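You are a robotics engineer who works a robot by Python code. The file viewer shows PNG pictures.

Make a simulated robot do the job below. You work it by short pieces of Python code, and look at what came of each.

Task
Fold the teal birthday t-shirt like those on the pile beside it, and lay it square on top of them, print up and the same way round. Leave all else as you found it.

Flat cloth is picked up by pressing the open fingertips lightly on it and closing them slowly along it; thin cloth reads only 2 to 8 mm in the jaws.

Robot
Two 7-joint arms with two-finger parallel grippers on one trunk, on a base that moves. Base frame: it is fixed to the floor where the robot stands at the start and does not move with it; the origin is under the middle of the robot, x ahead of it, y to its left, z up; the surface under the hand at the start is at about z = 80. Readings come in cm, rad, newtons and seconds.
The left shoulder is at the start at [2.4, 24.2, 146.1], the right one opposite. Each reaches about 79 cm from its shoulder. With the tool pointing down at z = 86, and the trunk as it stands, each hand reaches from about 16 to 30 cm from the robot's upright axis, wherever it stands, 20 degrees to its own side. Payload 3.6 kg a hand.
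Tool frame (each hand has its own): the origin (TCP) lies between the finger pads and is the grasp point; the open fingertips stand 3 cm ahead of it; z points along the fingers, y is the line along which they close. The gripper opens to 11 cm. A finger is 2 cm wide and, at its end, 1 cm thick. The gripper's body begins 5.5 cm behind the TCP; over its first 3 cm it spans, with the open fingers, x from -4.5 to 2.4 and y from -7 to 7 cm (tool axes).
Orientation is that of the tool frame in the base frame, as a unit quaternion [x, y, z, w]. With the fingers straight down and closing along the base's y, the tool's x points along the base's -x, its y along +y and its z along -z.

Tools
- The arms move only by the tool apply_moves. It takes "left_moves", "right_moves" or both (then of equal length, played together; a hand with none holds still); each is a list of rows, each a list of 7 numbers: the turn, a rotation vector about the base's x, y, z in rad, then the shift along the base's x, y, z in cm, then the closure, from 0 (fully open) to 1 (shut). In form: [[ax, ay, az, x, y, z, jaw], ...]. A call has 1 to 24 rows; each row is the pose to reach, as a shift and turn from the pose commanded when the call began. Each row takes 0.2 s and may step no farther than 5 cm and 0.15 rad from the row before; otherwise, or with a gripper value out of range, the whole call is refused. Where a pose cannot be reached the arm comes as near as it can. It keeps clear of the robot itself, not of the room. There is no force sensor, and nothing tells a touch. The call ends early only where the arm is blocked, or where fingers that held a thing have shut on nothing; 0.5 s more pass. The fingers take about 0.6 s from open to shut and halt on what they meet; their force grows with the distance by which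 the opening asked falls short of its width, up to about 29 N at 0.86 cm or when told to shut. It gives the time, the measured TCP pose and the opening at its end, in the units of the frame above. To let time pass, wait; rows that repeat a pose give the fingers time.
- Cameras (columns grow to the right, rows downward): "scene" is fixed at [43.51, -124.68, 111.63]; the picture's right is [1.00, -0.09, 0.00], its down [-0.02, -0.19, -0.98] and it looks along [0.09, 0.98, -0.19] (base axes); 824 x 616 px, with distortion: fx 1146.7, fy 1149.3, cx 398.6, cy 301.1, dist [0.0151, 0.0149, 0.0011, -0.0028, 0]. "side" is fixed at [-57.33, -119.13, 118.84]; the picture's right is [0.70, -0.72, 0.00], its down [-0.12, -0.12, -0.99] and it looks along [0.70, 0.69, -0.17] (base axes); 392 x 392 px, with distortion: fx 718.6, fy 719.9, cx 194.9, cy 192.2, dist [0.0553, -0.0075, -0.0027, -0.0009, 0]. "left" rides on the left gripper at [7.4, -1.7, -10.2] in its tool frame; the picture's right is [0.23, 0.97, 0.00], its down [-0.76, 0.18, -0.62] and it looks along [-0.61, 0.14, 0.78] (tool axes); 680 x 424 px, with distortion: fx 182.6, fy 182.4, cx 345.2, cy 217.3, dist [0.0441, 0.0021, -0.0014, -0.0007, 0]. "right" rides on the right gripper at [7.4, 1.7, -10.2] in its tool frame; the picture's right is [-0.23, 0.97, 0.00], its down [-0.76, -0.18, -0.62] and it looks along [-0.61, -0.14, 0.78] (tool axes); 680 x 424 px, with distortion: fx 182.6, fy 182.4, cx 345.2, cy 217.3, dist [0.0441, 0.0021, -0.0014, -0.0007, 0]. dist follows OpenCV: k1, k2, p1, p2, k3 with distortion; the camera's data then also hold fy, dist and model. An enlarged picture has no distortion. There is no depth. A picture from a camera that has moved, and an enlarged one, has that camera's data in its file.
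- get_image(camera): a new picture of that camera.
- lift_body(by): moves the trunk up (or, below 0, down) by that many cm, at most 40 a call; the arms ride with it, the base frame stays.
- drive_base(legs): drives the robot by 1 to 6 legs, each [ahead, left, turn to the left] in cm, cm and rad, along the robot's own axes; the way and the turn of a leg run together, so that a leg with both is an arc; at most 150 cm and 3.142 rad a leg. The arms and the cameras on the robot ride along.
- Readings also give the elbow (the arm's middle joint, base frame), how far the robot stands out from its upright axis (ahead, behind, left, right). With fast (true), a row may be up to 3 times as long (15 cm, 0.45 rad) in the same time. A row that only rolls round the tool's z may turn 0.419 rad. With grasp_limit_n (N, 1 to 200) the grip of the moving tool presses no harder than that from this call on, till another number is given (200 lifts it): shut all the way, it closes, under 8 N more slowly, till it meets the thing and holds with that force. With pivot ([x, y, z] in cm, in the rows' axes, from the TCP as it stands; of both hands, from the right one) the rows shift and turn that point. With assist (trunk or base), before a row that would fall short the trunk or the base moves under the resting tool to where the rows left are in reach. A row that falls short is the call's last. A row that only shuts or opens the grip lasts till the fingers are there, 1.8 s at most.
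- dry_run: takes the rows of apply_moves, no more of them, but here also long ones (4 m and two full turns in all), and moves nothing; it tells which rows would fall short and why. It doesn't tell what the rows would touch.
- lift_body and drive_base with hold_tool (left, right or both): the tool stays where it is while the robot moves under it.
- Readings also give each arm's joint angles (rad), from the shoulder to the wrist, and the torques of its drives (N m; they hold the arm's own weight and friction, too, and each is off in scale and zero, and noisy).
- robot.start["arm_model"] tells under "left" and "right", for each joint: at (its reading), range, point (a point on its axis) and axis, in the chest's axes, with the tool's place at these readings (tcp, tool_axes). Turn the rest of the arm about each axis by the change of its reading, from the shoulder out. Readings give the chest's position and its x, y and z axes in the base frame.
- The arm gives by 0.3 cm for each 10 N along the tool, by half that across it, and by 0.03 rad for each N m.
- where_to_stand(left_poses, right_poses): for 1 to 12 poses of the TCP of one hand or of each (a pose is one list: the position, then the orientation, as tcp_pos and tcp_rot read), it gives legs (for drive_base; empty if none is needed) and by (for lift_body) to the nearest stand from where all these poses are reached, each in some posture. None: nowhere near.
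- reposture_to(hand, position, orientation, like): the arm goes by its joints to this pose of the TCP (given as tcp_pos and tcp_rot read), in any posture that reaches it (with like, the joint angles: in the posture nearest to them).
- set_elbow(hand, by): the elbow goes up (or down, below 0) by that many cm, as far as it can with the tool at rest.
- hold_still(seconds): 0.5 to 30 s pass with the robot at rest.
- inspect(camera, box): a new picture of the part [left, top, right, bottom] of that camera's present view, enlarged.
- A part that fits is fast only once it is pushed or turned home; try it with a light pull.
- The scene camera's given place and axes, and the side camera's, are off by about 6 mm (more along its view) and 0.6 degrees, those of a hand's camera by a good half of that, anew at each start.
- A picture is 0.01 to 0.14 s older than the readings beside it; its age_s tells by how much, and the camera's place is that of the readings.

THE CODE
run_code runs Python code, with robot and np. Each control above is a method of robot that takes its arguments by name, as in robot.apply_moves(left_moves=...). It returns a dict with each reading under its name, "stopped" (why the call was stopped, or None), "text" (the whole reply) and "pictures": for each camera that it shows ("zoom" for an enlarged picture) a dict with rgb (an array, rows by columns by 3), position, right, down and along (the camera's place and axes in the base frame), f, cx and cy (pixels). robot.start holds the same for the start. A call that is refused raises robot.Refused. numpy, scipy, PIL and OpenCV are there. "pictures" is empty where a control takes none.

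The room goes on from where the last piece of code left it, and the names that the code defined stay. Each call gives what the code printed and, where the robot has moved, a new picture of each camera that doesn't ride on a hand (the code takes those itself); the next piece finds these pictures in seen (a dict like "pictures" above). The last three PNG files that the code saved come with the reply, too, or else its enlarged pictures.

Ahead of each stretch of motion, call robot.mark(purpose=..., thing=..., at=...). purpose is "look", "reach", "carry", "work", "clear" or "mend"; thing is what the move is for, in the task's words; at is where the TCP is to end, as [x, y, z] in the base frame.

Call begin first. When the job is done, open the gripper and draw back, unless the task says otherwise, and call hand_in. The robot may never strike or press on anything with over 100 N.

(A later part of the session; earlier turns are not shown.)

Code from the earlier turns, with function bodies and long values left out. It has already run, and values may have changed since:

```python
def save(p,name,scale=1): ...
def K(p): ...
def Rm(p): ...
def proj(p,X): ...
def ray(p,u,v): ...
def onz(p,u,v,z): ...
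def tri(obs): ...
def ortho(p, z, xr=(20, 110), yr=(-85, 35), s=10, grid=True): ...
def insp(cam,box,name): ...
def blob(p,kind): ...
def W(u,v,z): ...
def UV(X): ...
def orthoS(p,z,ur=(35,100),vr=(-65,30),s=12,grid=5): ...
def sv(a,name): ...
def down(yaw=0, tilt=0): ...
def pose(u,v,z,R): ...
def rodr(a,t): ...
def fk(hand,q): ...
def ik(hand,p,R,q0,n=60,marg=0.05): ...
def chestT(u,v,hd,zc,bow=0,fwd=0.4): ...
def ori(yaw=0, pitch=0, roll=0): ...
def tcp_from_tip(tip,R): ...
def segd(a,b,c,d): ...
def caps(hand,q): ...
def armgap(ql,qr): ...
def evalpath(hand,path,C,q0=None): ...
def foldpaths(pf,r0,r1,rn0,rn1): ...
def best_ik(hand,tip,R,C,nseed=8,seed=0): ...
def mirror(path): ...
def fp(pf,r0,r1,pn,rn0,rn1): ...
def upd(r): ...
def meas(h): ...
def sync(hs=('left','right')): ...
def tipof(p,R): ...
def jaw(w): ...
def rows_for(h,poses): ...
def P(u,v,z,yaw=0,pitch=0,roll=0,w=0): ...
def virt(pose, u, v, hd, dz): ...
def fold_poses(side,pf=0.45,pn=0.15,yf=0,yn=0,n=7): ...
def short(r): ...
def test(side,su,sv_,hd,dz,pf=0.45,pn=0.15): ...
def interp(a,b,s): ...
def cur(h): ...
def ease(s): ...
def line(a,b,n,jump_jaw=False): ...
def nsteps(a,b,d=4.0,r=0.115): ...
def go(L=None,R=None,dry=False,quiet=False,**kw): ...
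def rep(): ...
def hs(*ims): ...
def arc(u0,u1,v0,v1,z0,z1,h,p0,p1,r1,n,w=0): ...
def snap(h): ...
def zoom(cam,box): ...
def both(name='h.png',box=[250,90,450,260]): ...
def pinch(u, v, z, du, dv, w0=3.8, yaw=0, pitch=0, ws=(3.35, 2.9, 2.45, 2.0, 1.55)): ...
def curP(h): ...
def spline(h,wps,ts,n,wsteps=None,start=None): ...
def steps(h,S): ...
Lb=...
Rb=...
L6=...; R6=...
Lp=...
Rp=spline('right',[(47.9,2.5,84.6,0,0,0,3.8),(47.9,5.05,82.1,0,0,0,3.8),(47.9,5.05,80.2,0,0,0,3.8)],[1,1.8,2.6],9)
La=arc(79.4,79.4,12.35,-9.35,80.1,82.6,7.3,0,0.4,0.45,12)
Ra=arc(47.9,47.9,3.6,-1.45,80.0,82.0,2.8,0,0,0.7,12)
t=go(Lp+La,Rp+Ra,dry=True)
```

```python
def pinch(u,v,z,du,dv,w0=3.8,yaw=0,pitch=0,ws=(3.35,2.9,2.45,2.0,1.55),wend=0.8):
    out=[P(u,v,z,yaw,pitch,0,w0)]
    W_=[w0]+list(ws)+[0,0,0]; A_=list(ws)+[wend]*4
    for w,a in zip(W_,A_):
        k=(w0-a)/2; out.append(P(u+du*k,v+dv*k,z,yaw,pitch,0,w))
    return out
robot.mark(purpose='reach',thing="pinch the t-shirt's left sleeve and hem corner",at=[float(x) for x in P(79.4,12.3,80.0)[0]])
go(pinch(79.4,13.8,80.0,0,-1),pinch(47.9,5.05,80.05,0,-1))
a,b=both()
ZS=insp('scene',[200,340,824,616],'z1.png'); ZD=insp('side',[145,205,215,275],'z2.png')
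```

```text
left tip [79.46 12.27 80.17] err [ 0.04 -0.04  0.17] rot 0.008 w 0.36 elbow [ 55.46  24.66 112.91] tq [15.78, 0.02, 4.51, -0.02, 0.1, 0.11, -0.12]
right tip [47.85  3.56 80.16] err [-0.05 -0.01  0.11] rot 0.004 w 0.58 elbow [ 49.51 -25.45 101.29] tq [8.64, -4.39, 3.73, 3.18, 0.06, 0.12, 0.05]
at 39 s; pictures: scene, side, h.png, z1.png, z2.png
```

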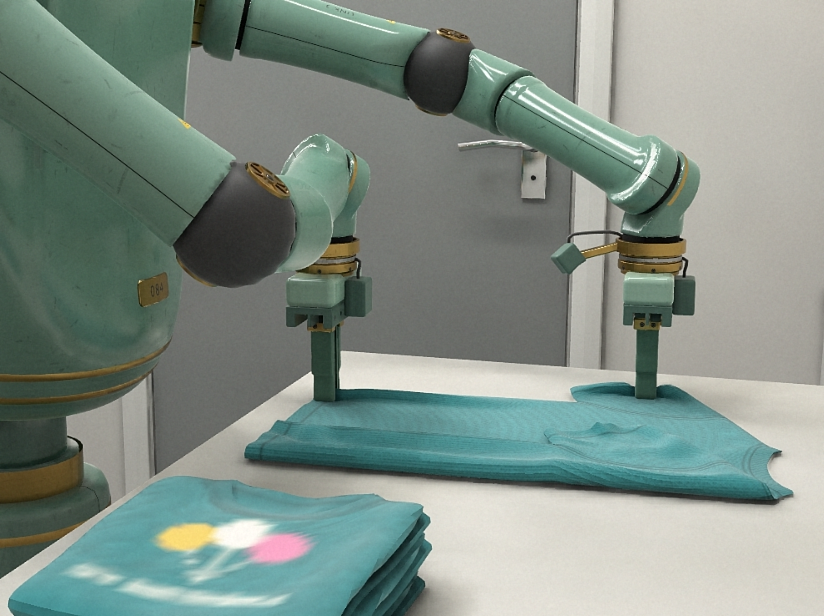

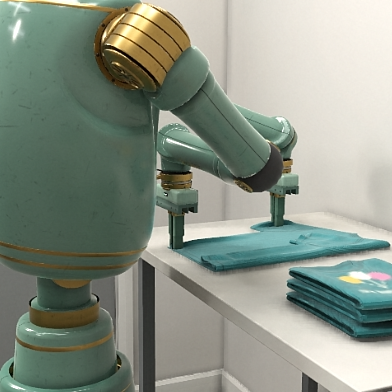

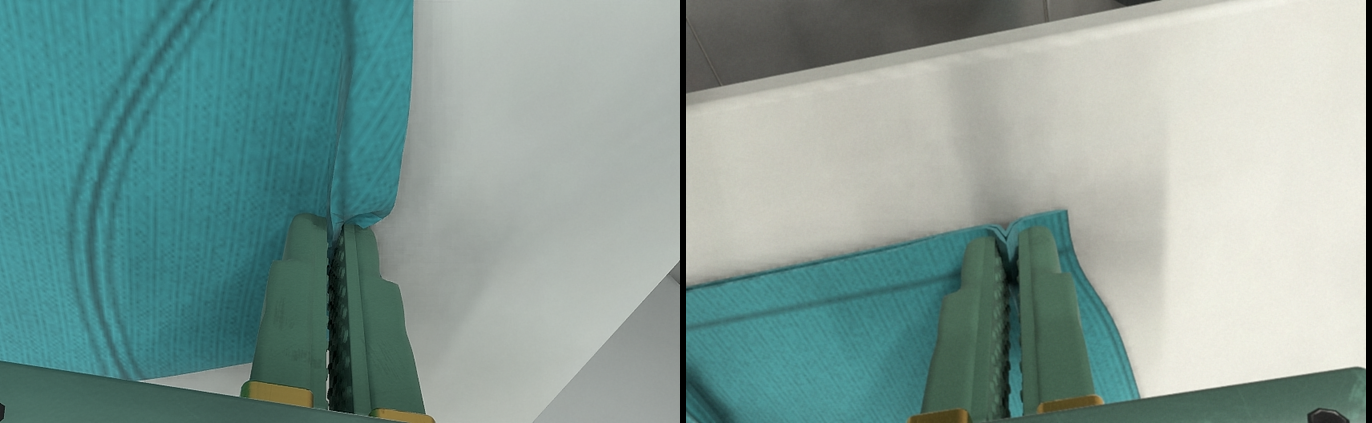

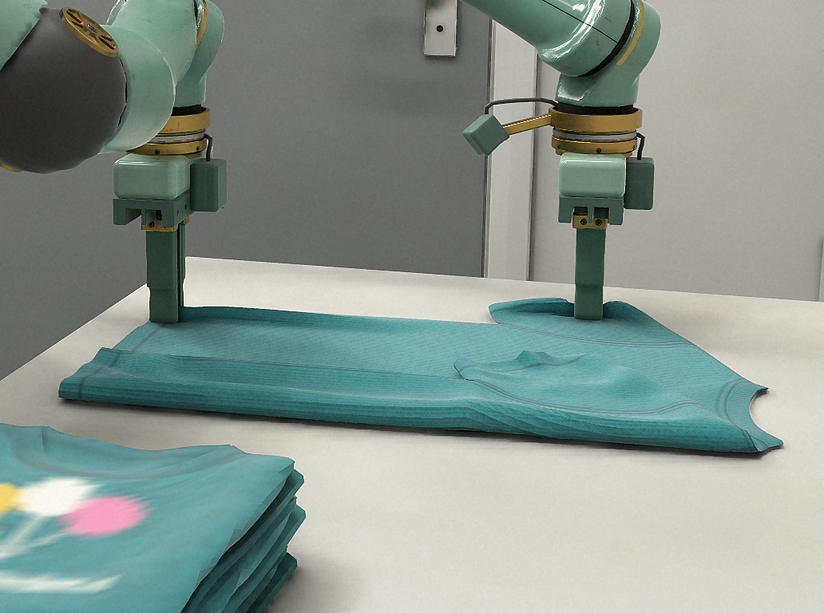

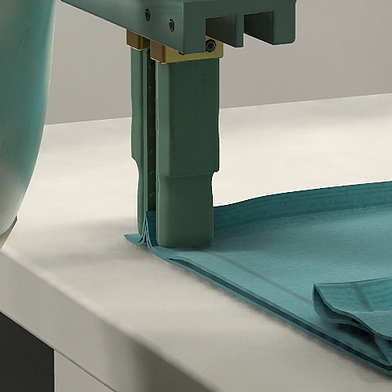

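```python
La=arc(79.4,79.4,12.3,-9.55,80.0,82.7,7.3,0,0.4,0.45,14)
Ra=arc(47.9,47.9,3.55,-1.65,80.05,82.0,2.8,0,0,0.7,14)
t=go(La,Ra,dry=True); print(t)
if 'every' in t:
    robot.mark(purpose='work',thing="fold the t-shirt's left side in",at=[float(x) for x in La[-1][0]])
    go(La,Ra)
    L7=snap('left');R7=snap('right'); sv(hs(L7['rgb'],R7['rgb']),'h.png')
    ZS=insp('scene',[200,340,824,616],'z1.png')
    sv(hs(orthoS(L7,81,ur=(66,94),vr=(-22,8),s=18,grid=2),orthoS(R7,80.7,ur=(42,62),vr=(-20,8),s=20,grid=2)),'a.png')
```

```text
every row is in reach
left tip [79.46 -9.63 82.61] err [ 0.05 -0.09 -0.1 ] rot 0.005 w 0.34 elbow [ 52.12   0.9  111.51] tq [16.44, -2.7, 2.94, -2.2, -0.67, -0.32, -0.12]
right tip [47.93 -1.68 81.92] err [ 0.03 -0.03 -0.07] rot 0.002 w 0.54 elbow [ 41.47 -43.89  96.3 ] tq [8.19, -1.1, 3.53, 5.38, 0.22, 0.48, 0.05]
at 43 s; pictures: scene, side, h.png, z1.png, a.png
```

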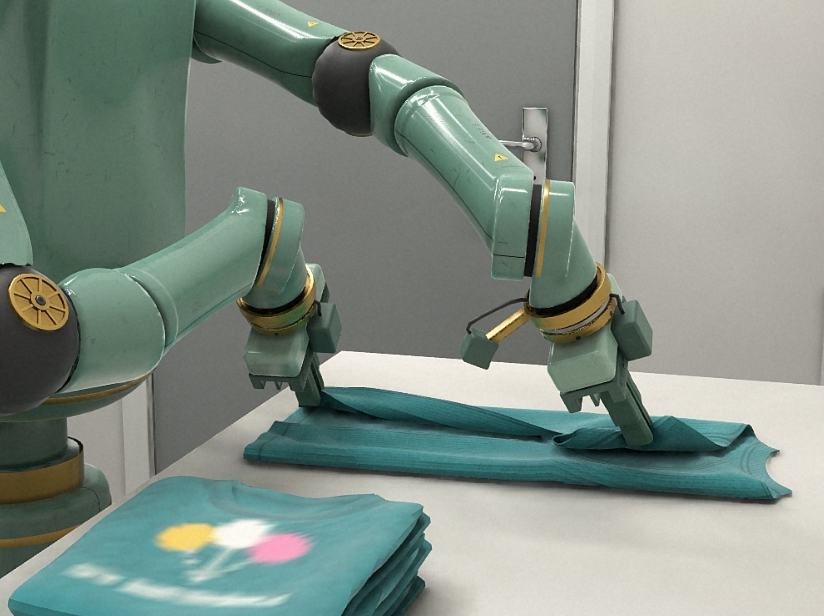

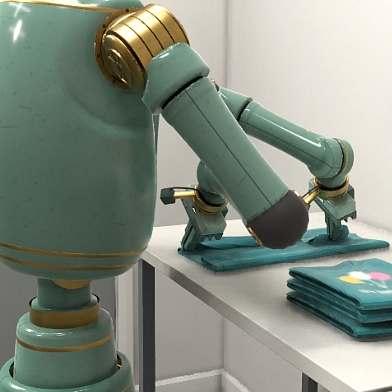

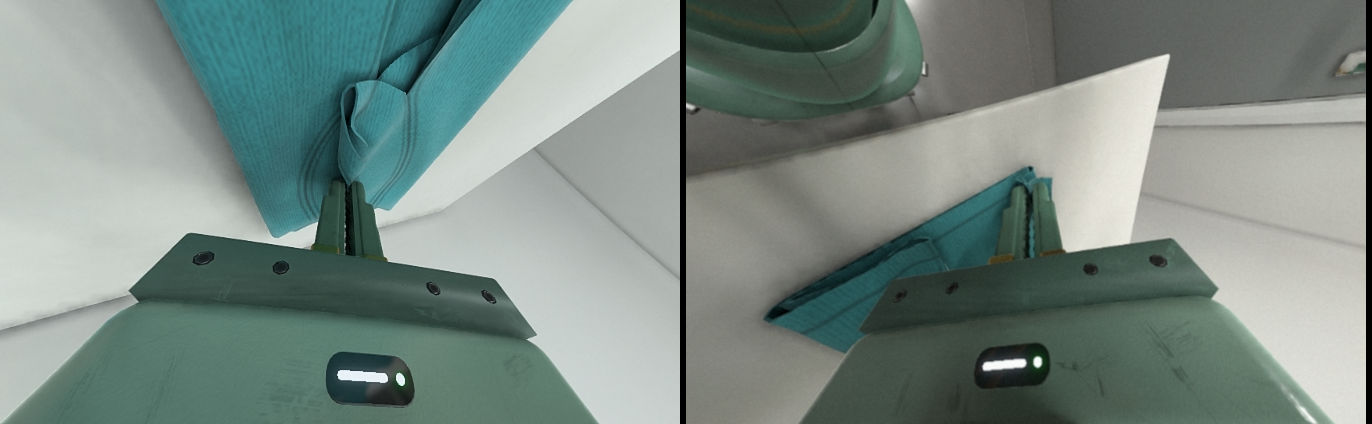

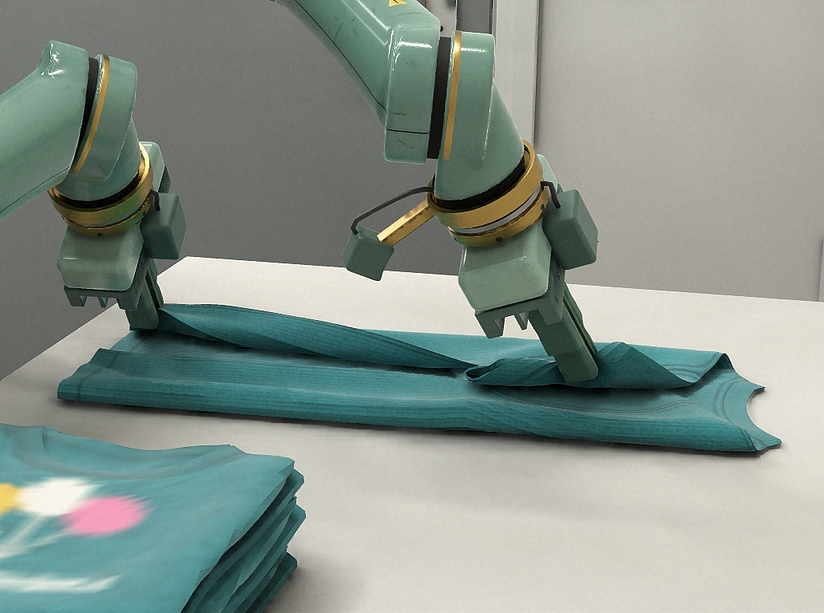

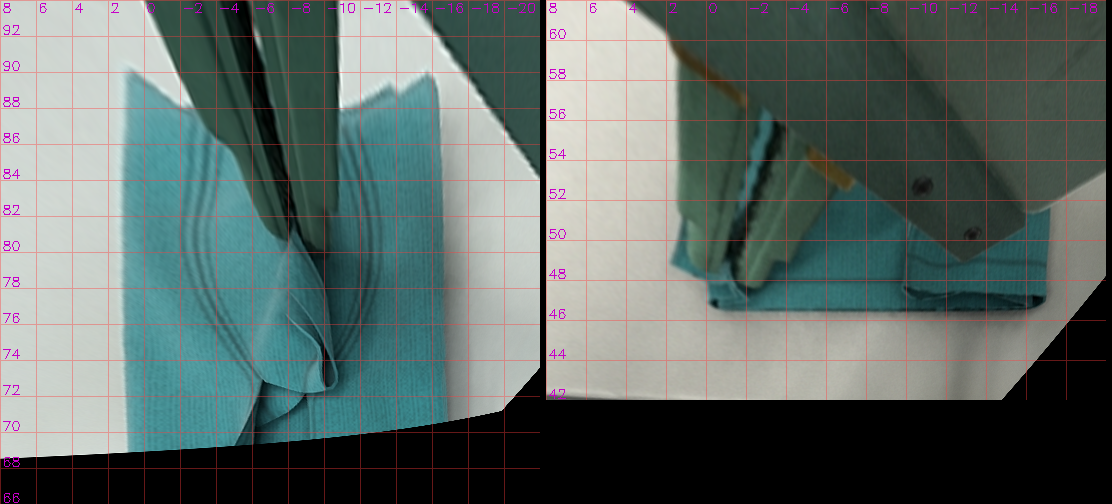

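```python
Lp=[P(79.4,-9.75,83.0,0,0.4,0.45,1.6),P(79.4,-10.2,83.7,0,0.4,0.42,2.6),P(79.4,-10.8,85,0,0.4,0.35,3.2),P(79.5,-11,86.6,0,0.38,0.27,3.2),P(79.8,-10.2,88,0,0.35,0.2,3.2),P(80.2,-8.2,88.5,0,0.32,0.15,2.4),P(80.6,-6.2,87.8,0,0.3,0.12,1.4),P(81,-5,86.5,0,0.3,0.1,0)]
Rp=[P(47.9,-1.95,82.3,0,0,0.7,1.6),P(47.9,-2.6,83.0,0,0,0.68,2.6),P(47.9,-3.6,84.2,0,0,0.6,3.2),P(47.9,-4.2,85.6,0,0,0.5,3.2),P(47.9,-3.8,86.8,0,0,0.4,3.2),P(47.9,-2.4,87.2,0,0,0.31,2.4),P(47.9,-0.8,86.6,0,0,0.24,1.4),P(47.9,0,85.5,0,0,0.2,0)]
Lb=[P(81,-4.8,83,0,.3,.1),P(80,-9,82.1,0,.35,.05),P(79.3,-14.5,82,0,.4,0)]
Rb=[P(47.9,-0.5,82.2,0,0,.2),P(47.9,-4,81.2,0,0,.2),P(47.9,-8,81.05,0,0,.2)]
t=go(Lp+Lb,Rp+Rb,dry=True); print(t,steps('left',Lp),steps('right',Rp))
if 'every' in t:
    robot.mark(purpose='clear',thing="the t-shirt's folded left side",at=[float(x) for x in Lp[-1][0]])
    go(Lp,Rp)
    L8=snap('left');R8=snap('right'); a,b=both(box=[260,50,460,220])
    ZS=insp('scene',[200,340,824,616],'z1.png')
    sv(hs(orthoS(L8,82,ur=(66,94),vr=(-22,8),s=18,grid=2),orthoS(R8,81.5,ur=(42,62),vr=(-20,8),s=20,grid=2)),'a.png')
```

```text
right hand would fall short: row 6 (row 6: the arm would meet the robot's body; short by 1.8 cm and 0.087 rad; another posture of the arm reaches the last pose; with assist the robot looks for a place from which the rows are in reach) (np.float64(2.26), 0.082) (np.float64(1.88), 0.1)
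at 43 s; pictures: scene, side
```

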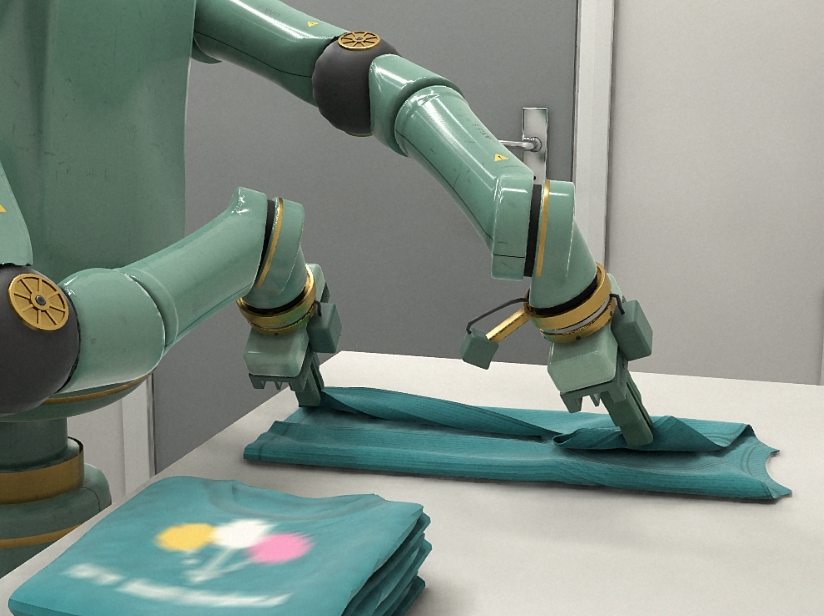

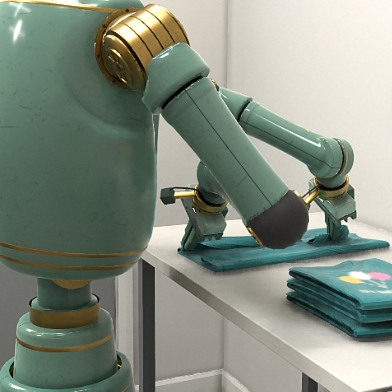

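```python
Rp=[P(47.9,-1.95,82.3,0,0,0.7,1.6),P(47.9,-2.6,83.0,0,-0.02,0.68,2.6),P(48,-3.6,84.2,0,-0.06,0.6,3.2),P(48.2,-4.2,85.6,0,-0.1,0.5,3.2),P(48.4,-3.8,86.8,0,-0.13,0.4,3.2),P(48.4,-2.4,87.2,0,-0.14,0.31,2.4),P(48.2,-0.8,86.6,0,-0.13,0.24,1.4),P(47.9,0,85.5,0,-0.1,0.2,0)]
Rb=[P(47.9,-0.5,82.2,0,-.1,.2),P(47.9,-4,81.2,0,-.1,.2),P(47.9,-8,81.05,0,-.1,.2)]
t=go(Lp+Lb,Rp+Rb,dry=True); print(t,steps('left',Lp),steps('right',Rp))
if 'every' in t:
    robot.mark(purpose='clear',thing="the t-shirt's folded left side",at=[float(x) for x in Lp[-1][0]])
    go(Lp,Rp)
    L8=snap('left');R8=snap('right'); a,b=both(box=[260,50,460,220])
    ZS=insp('scene',[200,340,824,616],'z1.png')
    sv(hs(orthoS(L8,82,ur=(66,94),vr=(-22,8),s=18,grid=2),orthoS(R8,81.5,ur=(42,62),vr=(-20,8),s=20,grid=2)),'a.png')
```

```text
every row is in reach (np.float64(2.26), 0.082) (np.float64(1.89), 0.108)
left tip [81.05 -5.01 86.48] err [ 0.02 -0.01 -0.03] rot 0.01 w 0.0 elbow [ 57.21  14.93 115.2 ] tq [18.09, -0.72, 6.08, -0.64, -0.2, -0.12, -0.05]
right tip [47.89 -0.03 85.44] err [-0.   -0.05 -0.07] rot 0.006 w 0.0 elbow [ 52.26 -33.17 103.8 ] tq [11.14, -2.43, 5.74, 3.46, 0.14, 0.22, -0.03]
at 45 s; pictures: scene, side, h.png, z1.png, a.png
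```

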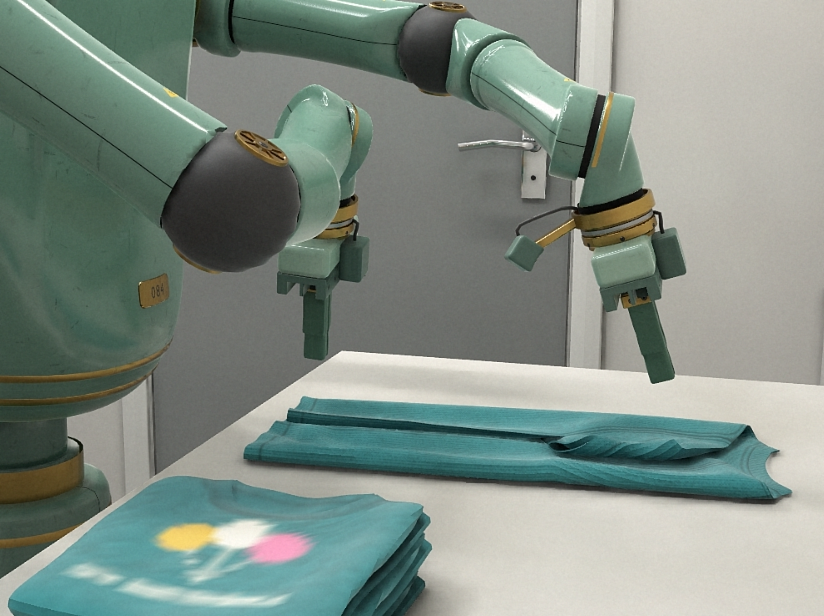

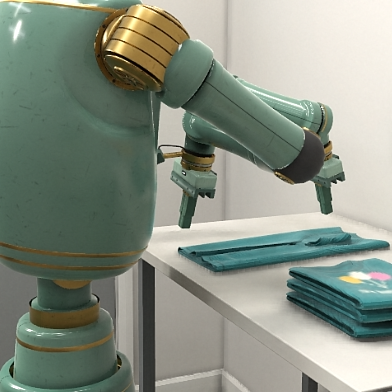

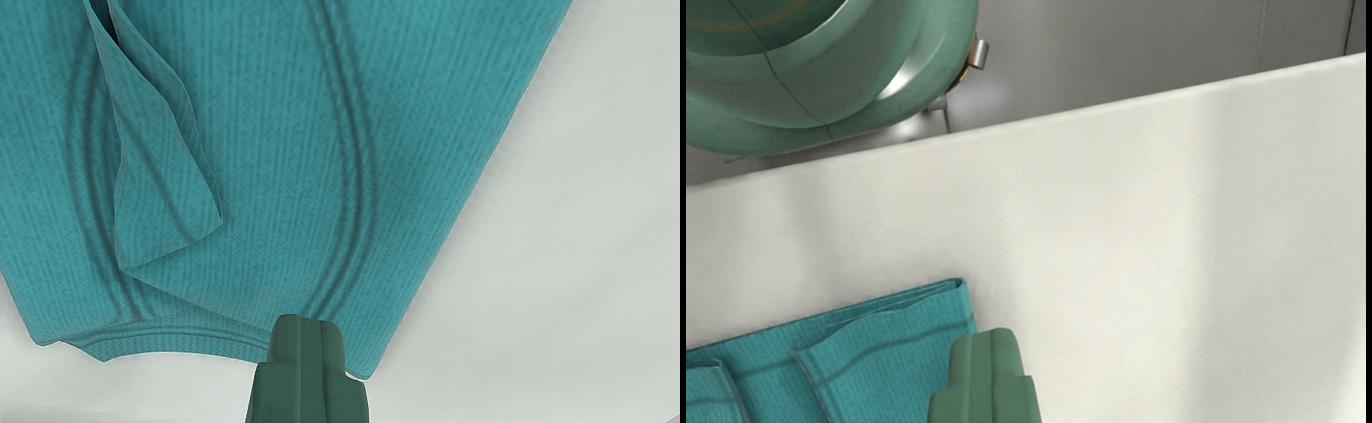

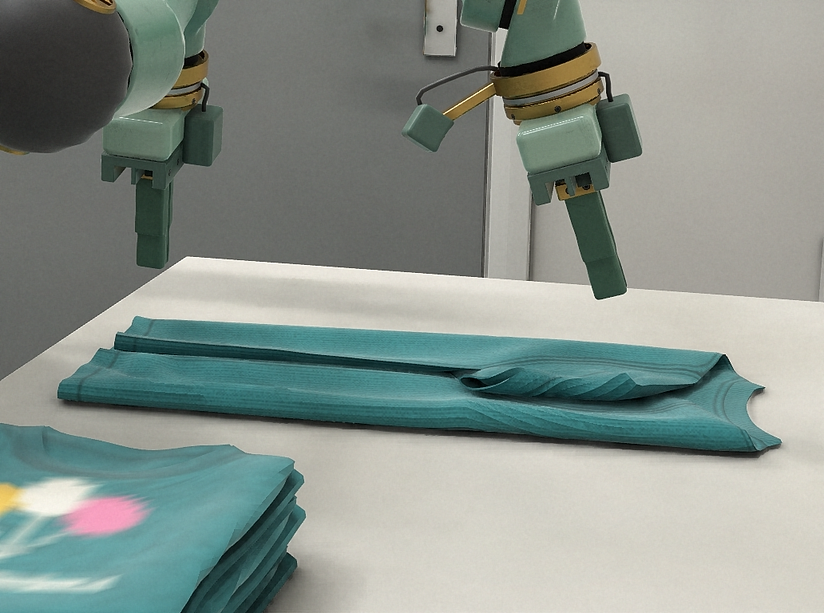

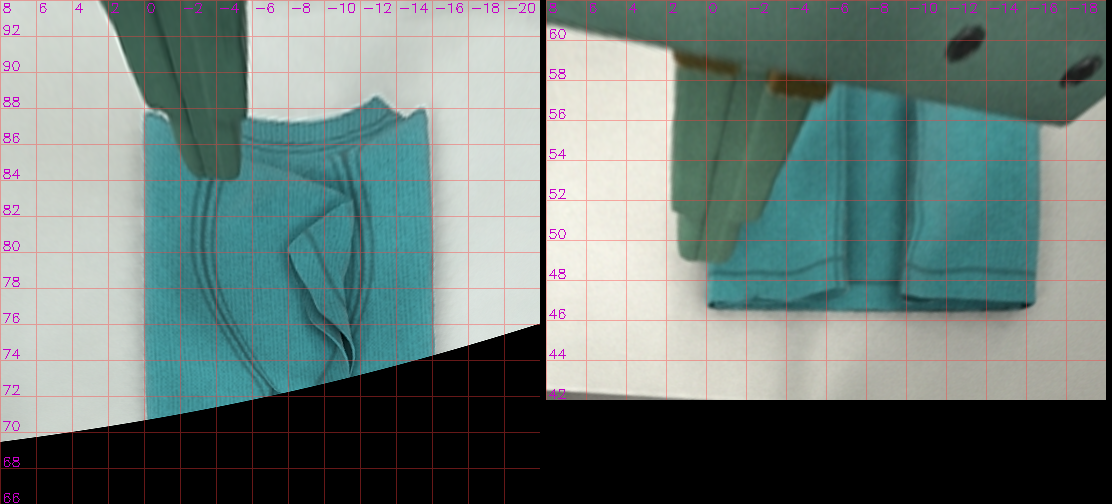

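```python
ZS=insp('scene',[540,400,780,500],'z1.png'); ZD=insp('side',[285,210,365,270],'z2.png'); ZD2=insp('side',[165,225,245,285],'z3.png')
for z in (82,82.5,83,83.5):
    X=onz(a,222,222,z); print(z,UV(X),proj(ZS,X),proj(ZD,X))
X=onz(a,120,270,82.3); print(UV(X),proj(ZS,X))
```

```text
82 [80.2  -7.91 82.  ] [[393.98 251.89]] [[221.46 182.07]]
82.5 [79.84 -7.91 82.5 ] [[380.32 231.61]] [[215.4  171.99]]
83 [79.49 -7.9  83.  ] [[366.65 211.33]] [[209.32 161.88]]
83.5 [79.14 -7.9  83.5 ] [[352.99 191.04]] [[203.22 151.73]]
[ 82.73 -11.45  82.3 ] [[500.31 290.54]]
at 45 s; pictures: z1.png, z2.png, z3.png
```

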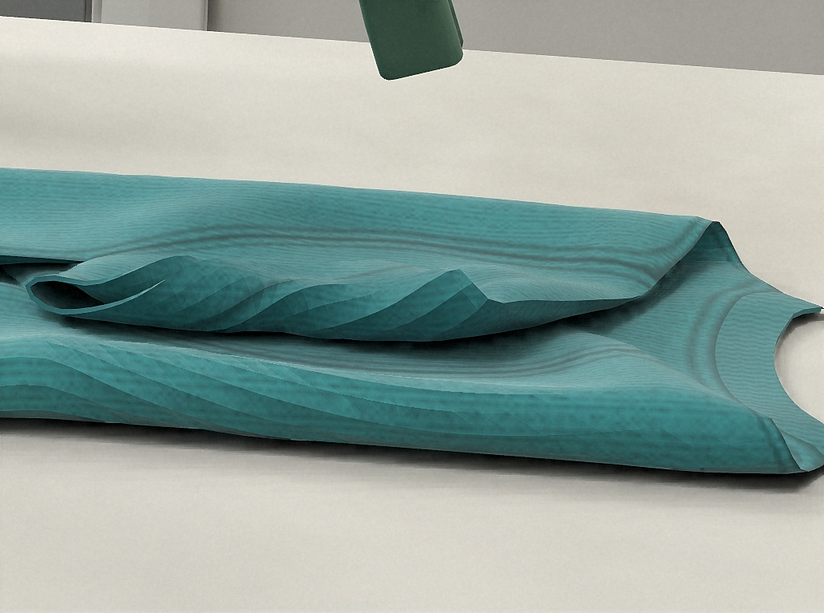

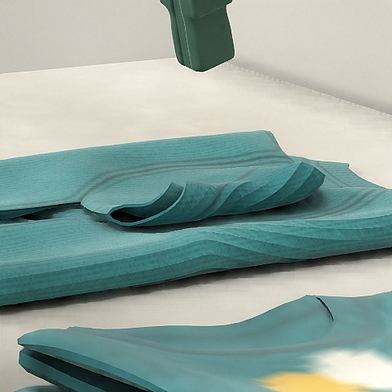

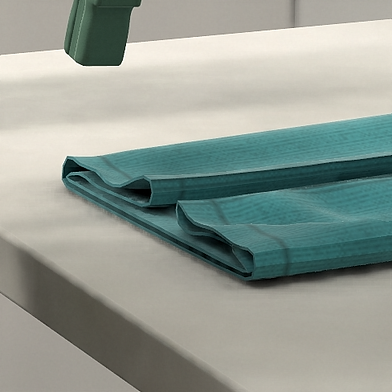

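```python
Lb=[P(80.7,-4.6,84.3,0,.28,.1),P(80.5,-4.8,82.5,0,.26,.1),P(80.4,-5.9,81.8,0,.25,.1),P(80.3,-7.3,81.7,0,.25,.1),P(80.2,-8.7,81.7,0,.25,.08),P(80.1,-10.1,81.75,0,.26,.06),P(80,-11.5,81.8,0,.27,.04),P(79.9,-12.9,81.85,0,.29,.02),P(79.8,-14.2,82.1,0,.31,0),P(79.8,-15.3,83,0,.33,-.02),P(79.8,-15.5,85,0,.33,-.05),P(79.8,-14.3,87.3,0,.3,-.07)]
t=go(Lb,None,dry=True); print(t,steps('left',Lb))
if 'every' in t:
    robot.mark(purpose='work',thing="smooth the t-shirt's folded left sleeve",at=[float(x) for x in Lb[-1][0]])
    go(Lb,None)
    L9=snap('left'); 
    ZS=insp('scene',[540,400,780,500],'z1.png'); ZD=insp('side',[285,210,365,270],'z2.png')
    sv(hs(L9['rgb'],orthoS(L9,81.3,ur=(66,94),vr=(-22,8),s=18,grid=2)),'a.png')
```

```text
every row is in reach (np.float64(2.64), 0.036)
left tip [ 79.81 -14.35  87.27] err [-0.02 -0.05 -0.04] rot 0.01 w 0.0 elbow [ 56.42   9.91 114.59] tq [17.86, -1.57, 5.66, -0.27, -0.04, 0.02, -0.09]
right tip [47.92 -0.06 85.4 ] err [ 0.03 -0.08 -0.11] rot 0.008 w 0.0 elbow [ 52.17 -33.21 103.79] tq [11.65, -3.06, 5.72, 3.37, 0.09, 0.17, 0.05]
at 48 s; pictures: scene, side, z1.png, z2.png, a.png
```

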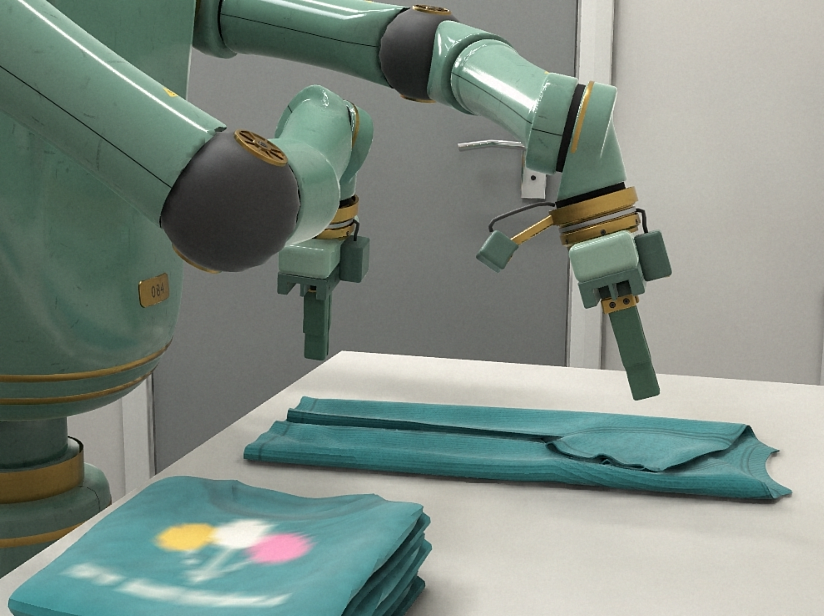

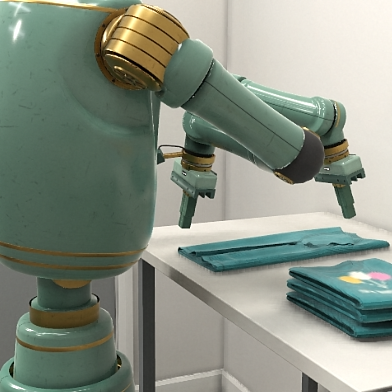

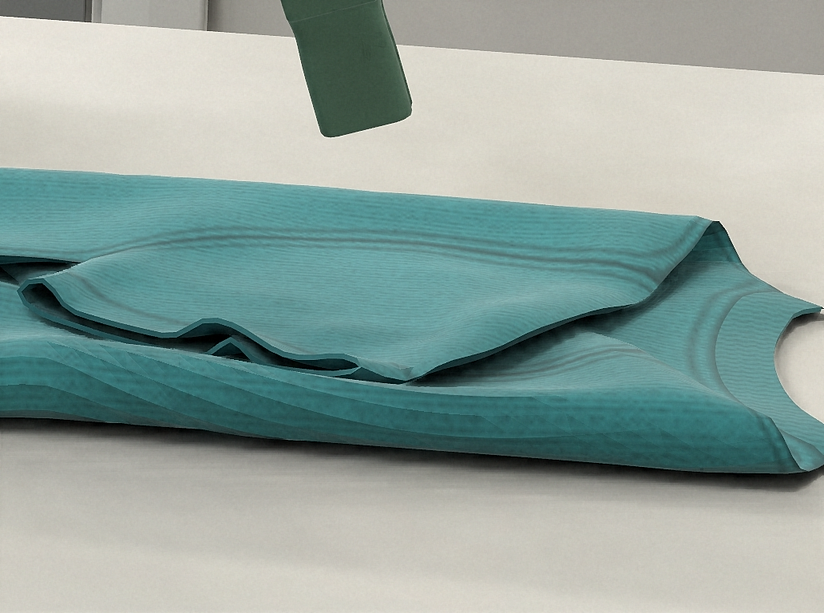

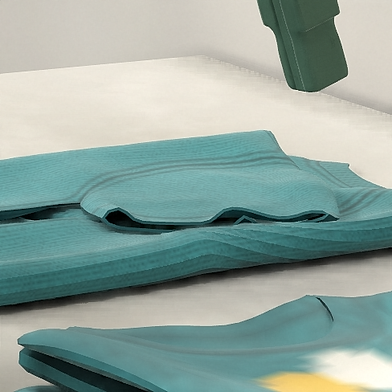

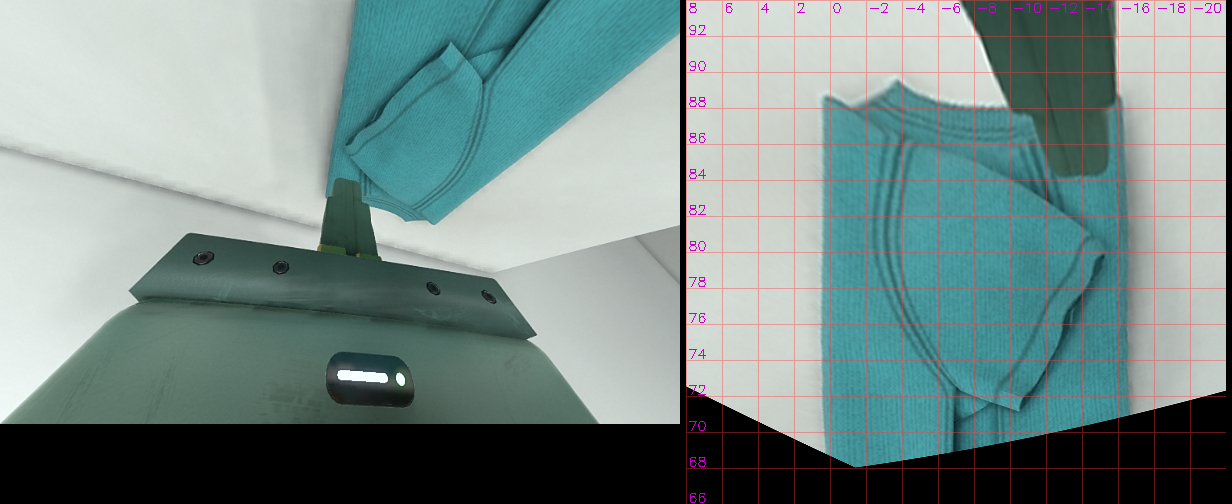

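```python
H=np.pi/2
print(np.round(curP('left'),2),np.round(curP('right'),2))
Lp=spline('left',[(75,-5,89.5,-0.35,0.2,-0.1,2),(60,0.5,88.5,-1.05,0.05,-0.08,4.2),(50.3,-0.9,85,-H,0,-0.02,4.2),(49.4,-1.1,82.4,-H,0,0,4.2)],[1,2.1,3.1,3.6],19)
Rp=spline('right',[(49.5,-8,86.5,0.35,-0.1,0.2,2),(50.5,-15,86.3,1.05,-0.05,0.1,4.2),(49.7,-15.7,84.5,H,0,0.02,4.2),(49.4,-15.6,82.4,H,0,0,4.2)],[1,2.1,3.1,3.6],19)
print(steps('left',Lp),steps('right',Rp)); print(go(Lp,Rp,dry=True))
def harc(v,yaw,u0,u1,z0,z1,h,p0,p1,r,n,a0=0,a1=1):
    out=[]
    for i in range(1,n+1):
        s=a0+(a1-a0)*ease(i/n); a=np.pi*s; c=(1-np.cos(a))/2
        out.append(P(u0+(u1-u0)*c,v,z0+(z1-z0)*c+h*np.sin(a),yaw,p0+(p1-p0)*s,r*min(1,3*s),0))
    return out
for p1,r in ((0,0),(0,0.15),(-0.1,0.25),(-0.2,0.3),(0.1,0)):
    La=[P(49.4,-1.1,80.4,-H,0,0,4.2),P(47.7,-1.1,80.4,-H)]+harc(-1.1,-H,47.7,80.8,80.4,83.3,12,0,p1,-r,12)
    Ra=[P(49.4,-15.6,80.4,H,0,0,4.2),P(47.7,-15.6,80.4,H)]+harc(-15.6,H,47.7,80.8,80.4,83.3,12,0,p1,r,12)
    print(p1,r,go(Lp[1::2]+La,Rp[1::2]+Ra,dry=True))
```

```text
[ 79.8  -14.3   87.3   -0.     0.3   -0.07   0.  ] [47.9 -0.  85.5  0.  -0.1  0.2  0. ]
(np.float64(3.86), 0.169) (np.float64(1.82), 0.165)
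every row is in reach
0 0 every row is in reach
0 0.15 every row is in reach
-0.1 0.25 every row is in reach
-0.2 0.3 left hand would fall short: row 22, 23 (row 22: the arm is stretched; short by 1.2 cm and 0.0 rad; the last pose is in reach with the trunk moved by -15.0 cm; with assist the robot looks for a place from which the rows are in reach)
right hand would fall short: row 22, 23 (row 22: the arm is stretched; short by 1.6 cm and 0.017 rad; the last pose is in reach with the trunk moved by -5.0 cm; with assist the robot looks for a place from which the rows are in reach)
0.1 0 every row is in reach
at 48 s; pictures: scene, side
```

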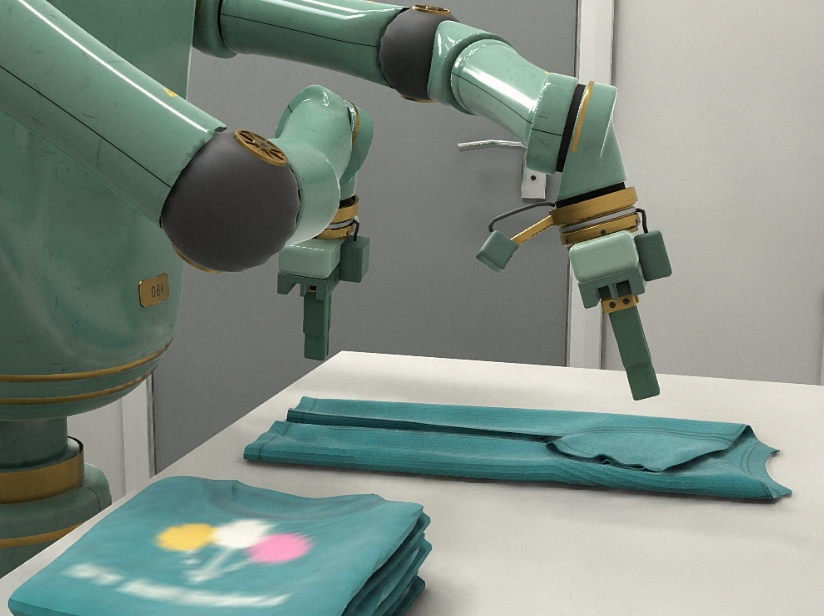

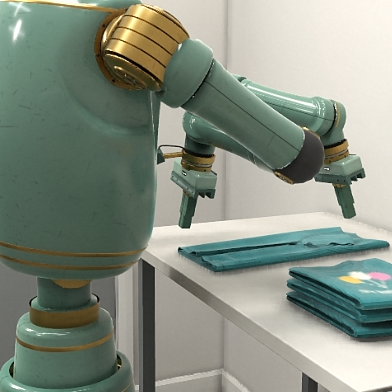

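```python
Lp=spline('left',[(75,-5,89.5,-0.42,0.2,-0.1,2),(60,0.5,88.5,-1.05,0.05,-0.08,4.2),(50.3,-0.9,85,-1.5,0,-0.02,4.2),(49.4,-1.1,82.4,-H,0,0,4.2)],[1,2.1,3.1,3.6],20)
Rp=spline('right',[(49.5,-8,86.5,0.42,-0.1,0.2,2),(50.5,-15,86.3,1.05,-0.05,0.1,4.2),(49.7,-15.7,84.5,1.5,0,0.02,4.2),(49.4,-15.6,82.4,H,0,0,4.2)],[1,2.1,3.1,3.6],20)
print(steps('left',Lp),steps('right',Rp)); t=go(Lp,Rp,dry=True); print(t)
if 'every' in t:
    robot.mark(purpose='reach',thing="the t-shirt's two hem corners",at=[float(x) for x in Lp[-1][0]])
    go(Lp,Rp)
    a,b=both(); L10=snap('left');R10=snap('right')
    ZD=insp('side',[165,215,255,305],'z2.png')
    sv(hs(orthoS(L10,81,ur=(42,75),vr=(-20,6),s=20,grid=2),orthoS(R10,81,ur=(42,75),vr=(-22,4),s=20,grid=2)),'a.png')
```

```text
(np.float64(3.64), 0.141) (np.float64(1.71), 0.137)
every row is in reach
left tip [49.42 -1.1  82.34] err [ 0.01  0.02 -0.06] rot 0.01 w 4.25 elbow [ 54.93  26.28 112.6 ] tq [11.85, -0.07, 6.18, 2.61, -0.01, 0.1, -0.09]
right tip [ 49.36 -15.61  82.34] err [-0.04 -0.02 -0.06] rot 0.003 w 4.21 elbow [ 48.78 -44.65 103.51] tq [10.69, 0.63, 4.91, 3.86, 0.02, 0.0, 0.04]
at 52 s; pictures: scene, side, h.png, z2.png, a.png
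```

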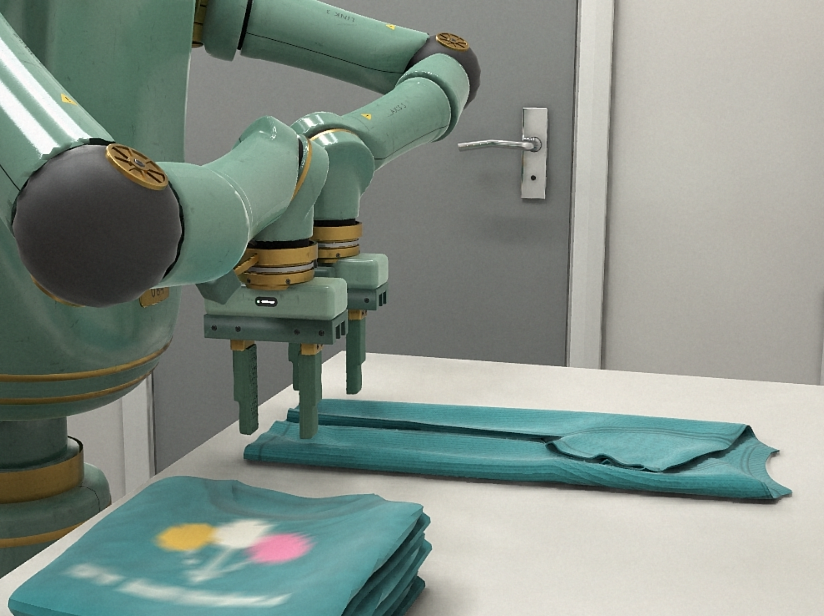

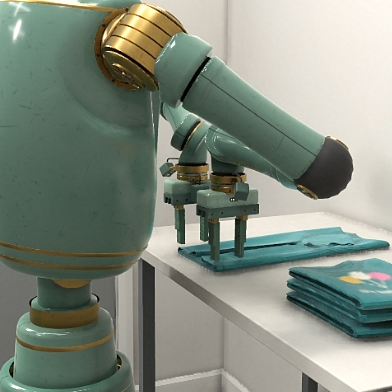

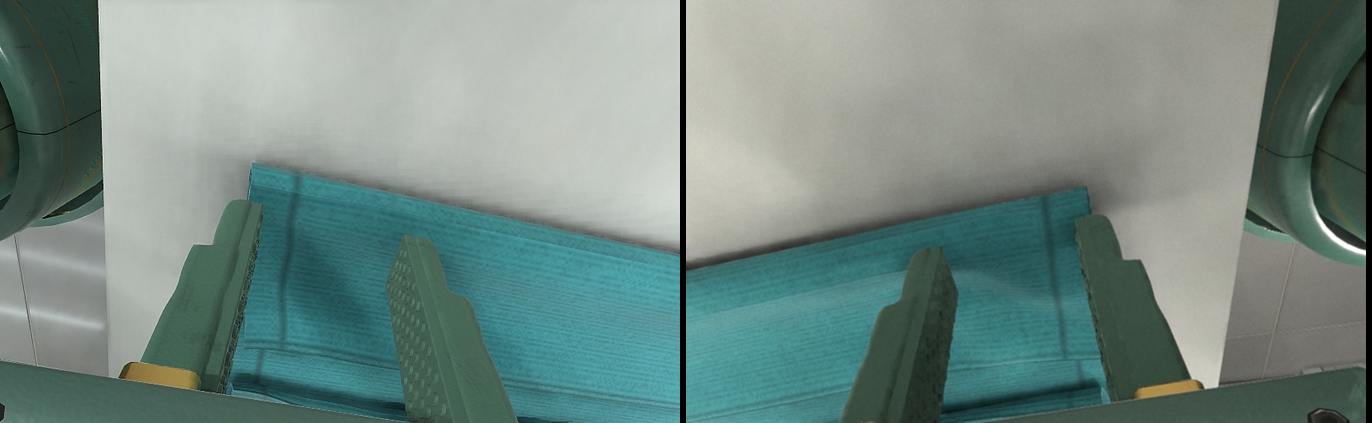

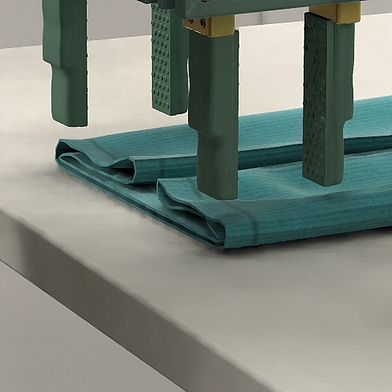

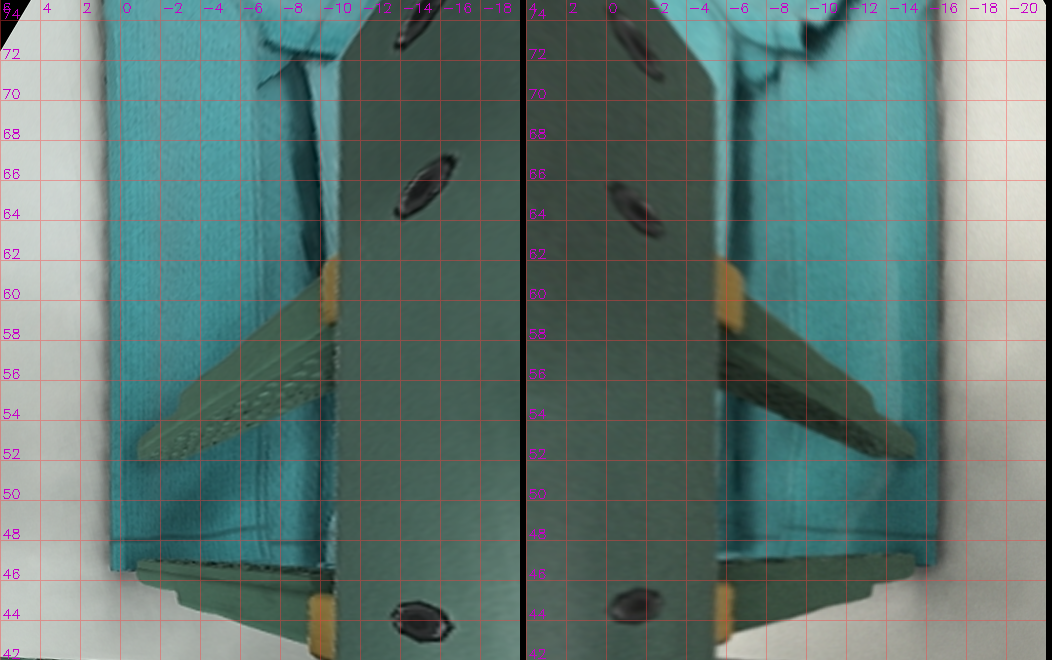

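```python
Lg=P(49.55,-1.0,80.38,-H,0,0,4.2); Rg=P(49.65,-15.6,80.35,H,0,0,4.2)
go(line(cur('left'),Lg,3),line(cur('right'),Rg,3))
a,b=both(); ZD=insp('side',[165,215,255,305],'z2.png')
```

```text
left tip [49.51 -1.08 80.44] err [-0.03 -0.06  0.06] rot 0.01 w 4.13 elbow [ 54.52  26.24 111.3 ] tq [11.77, -0.5, 5.42, 1.98, 0.04, -0.06, -0.03]
right tip [ 49.65 -15.59  80.38] err [-0.    0.    0.03] rot 0.003 w 4.21 elbow [ 47.93 -44.62 102.4 ] tq [9.7, 0.78, 4.07, 3.61, 0.02, 0.07, -0.01]
at 54 s; pictures: scene, side, h.png, z2.png
```

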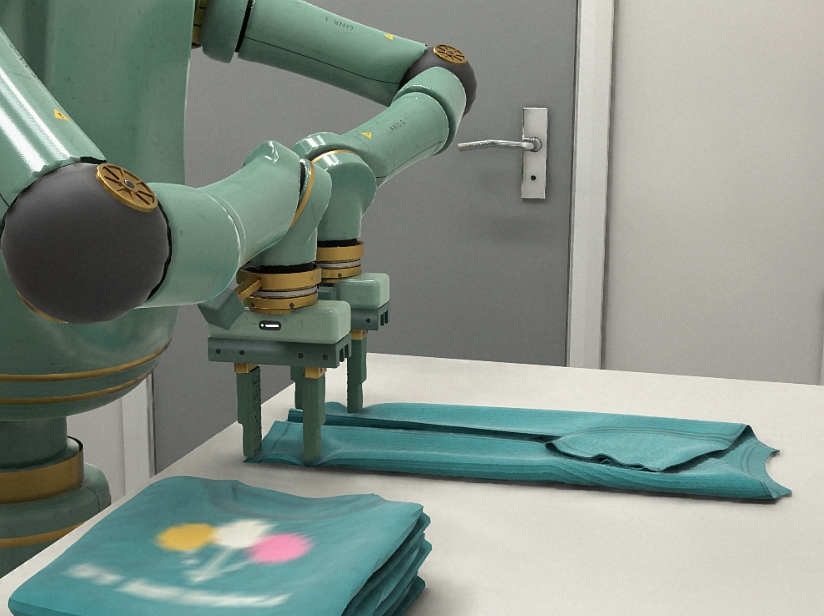

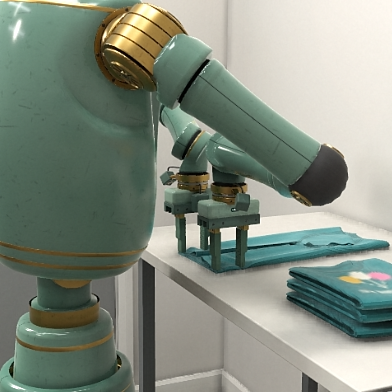

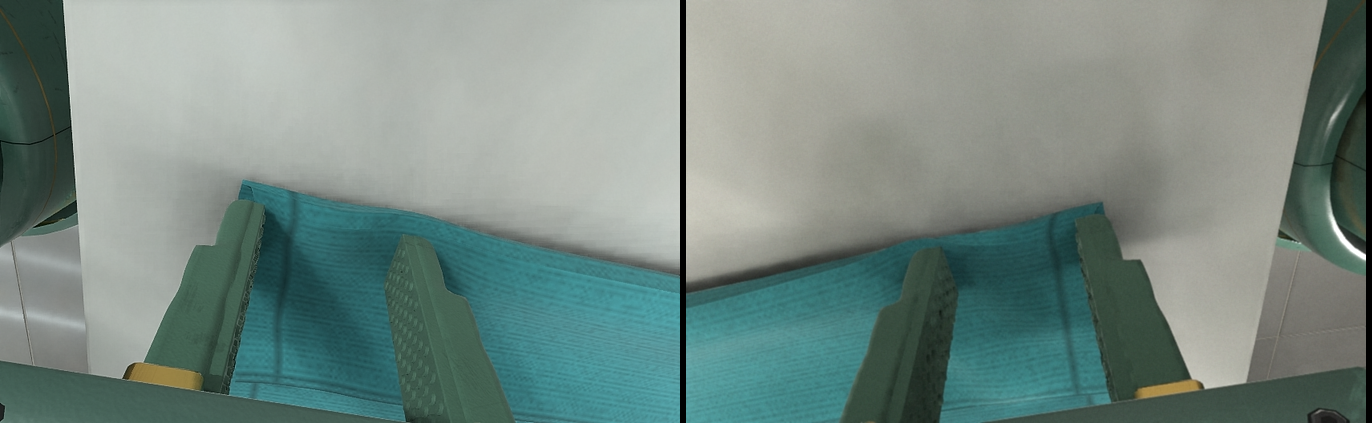

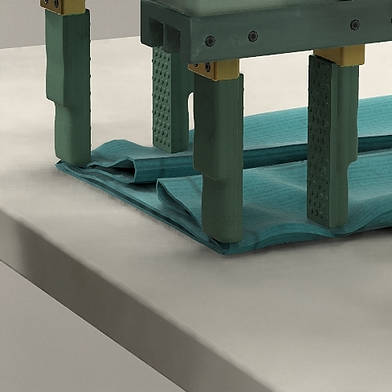

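```python
def pinch(u,v,z,du,dv,w0=3.8,yaw=0,pitch=0,ws=(3.35,2.9,2.45,2.0,1.55),wend=0.8,roll=0):
    out=[]
    W_=[w0]+list(ws)+[0]; A_=list(ws)+[wend,wend-0.15]
    for w,a in zip(W_,A_):
        k=(w0-a)/2; out.append(P(u+du*k,v+dv*k,z,yaw,pitch,roll,w))
    return out
ws=(3.75,3.3,2.85,2.4,1.95)
robot.mark(purpose='reach',thing="pinch the t-shirt's two hem corners",at=[float(x) for x in P(48,-1,80.3)[0]])
go(pinch(49.55,-1.0,80.3,-1,0,4.2,-H,0,ws,1.3),pinch(49.65,-15.6,80.27,-1,0,4.2,H,0,ws,1.3))
a,b=both(); ZD=insp('side',[165,215,255,305],'z2.png'); ZS=insp('scene',[220,370,400,500],'z1.png')
```

```text
left tip [48.09 -1.07 80.35] err [ 0.06 -0.06  0.05] rot 0.007 w 0.46 elbow [ 54.52  25.93 111.  ] tq [10.37, -0.43, 4.55, 2.43, 0.08, 0.09, -0.1]
right tip [ 48.14 -15.61  80.36] err [ 0.01 -0.01  0.09] rot 0.002 w 0.44 elbow [ 47.72 -44.58 102.2 ] tq [8.56, 1.25, 3.45, 3.59, 0.17, 0.11, 0.01]
at 57 s; pictures: scene, side, h.png, z2.png, z1.png
```

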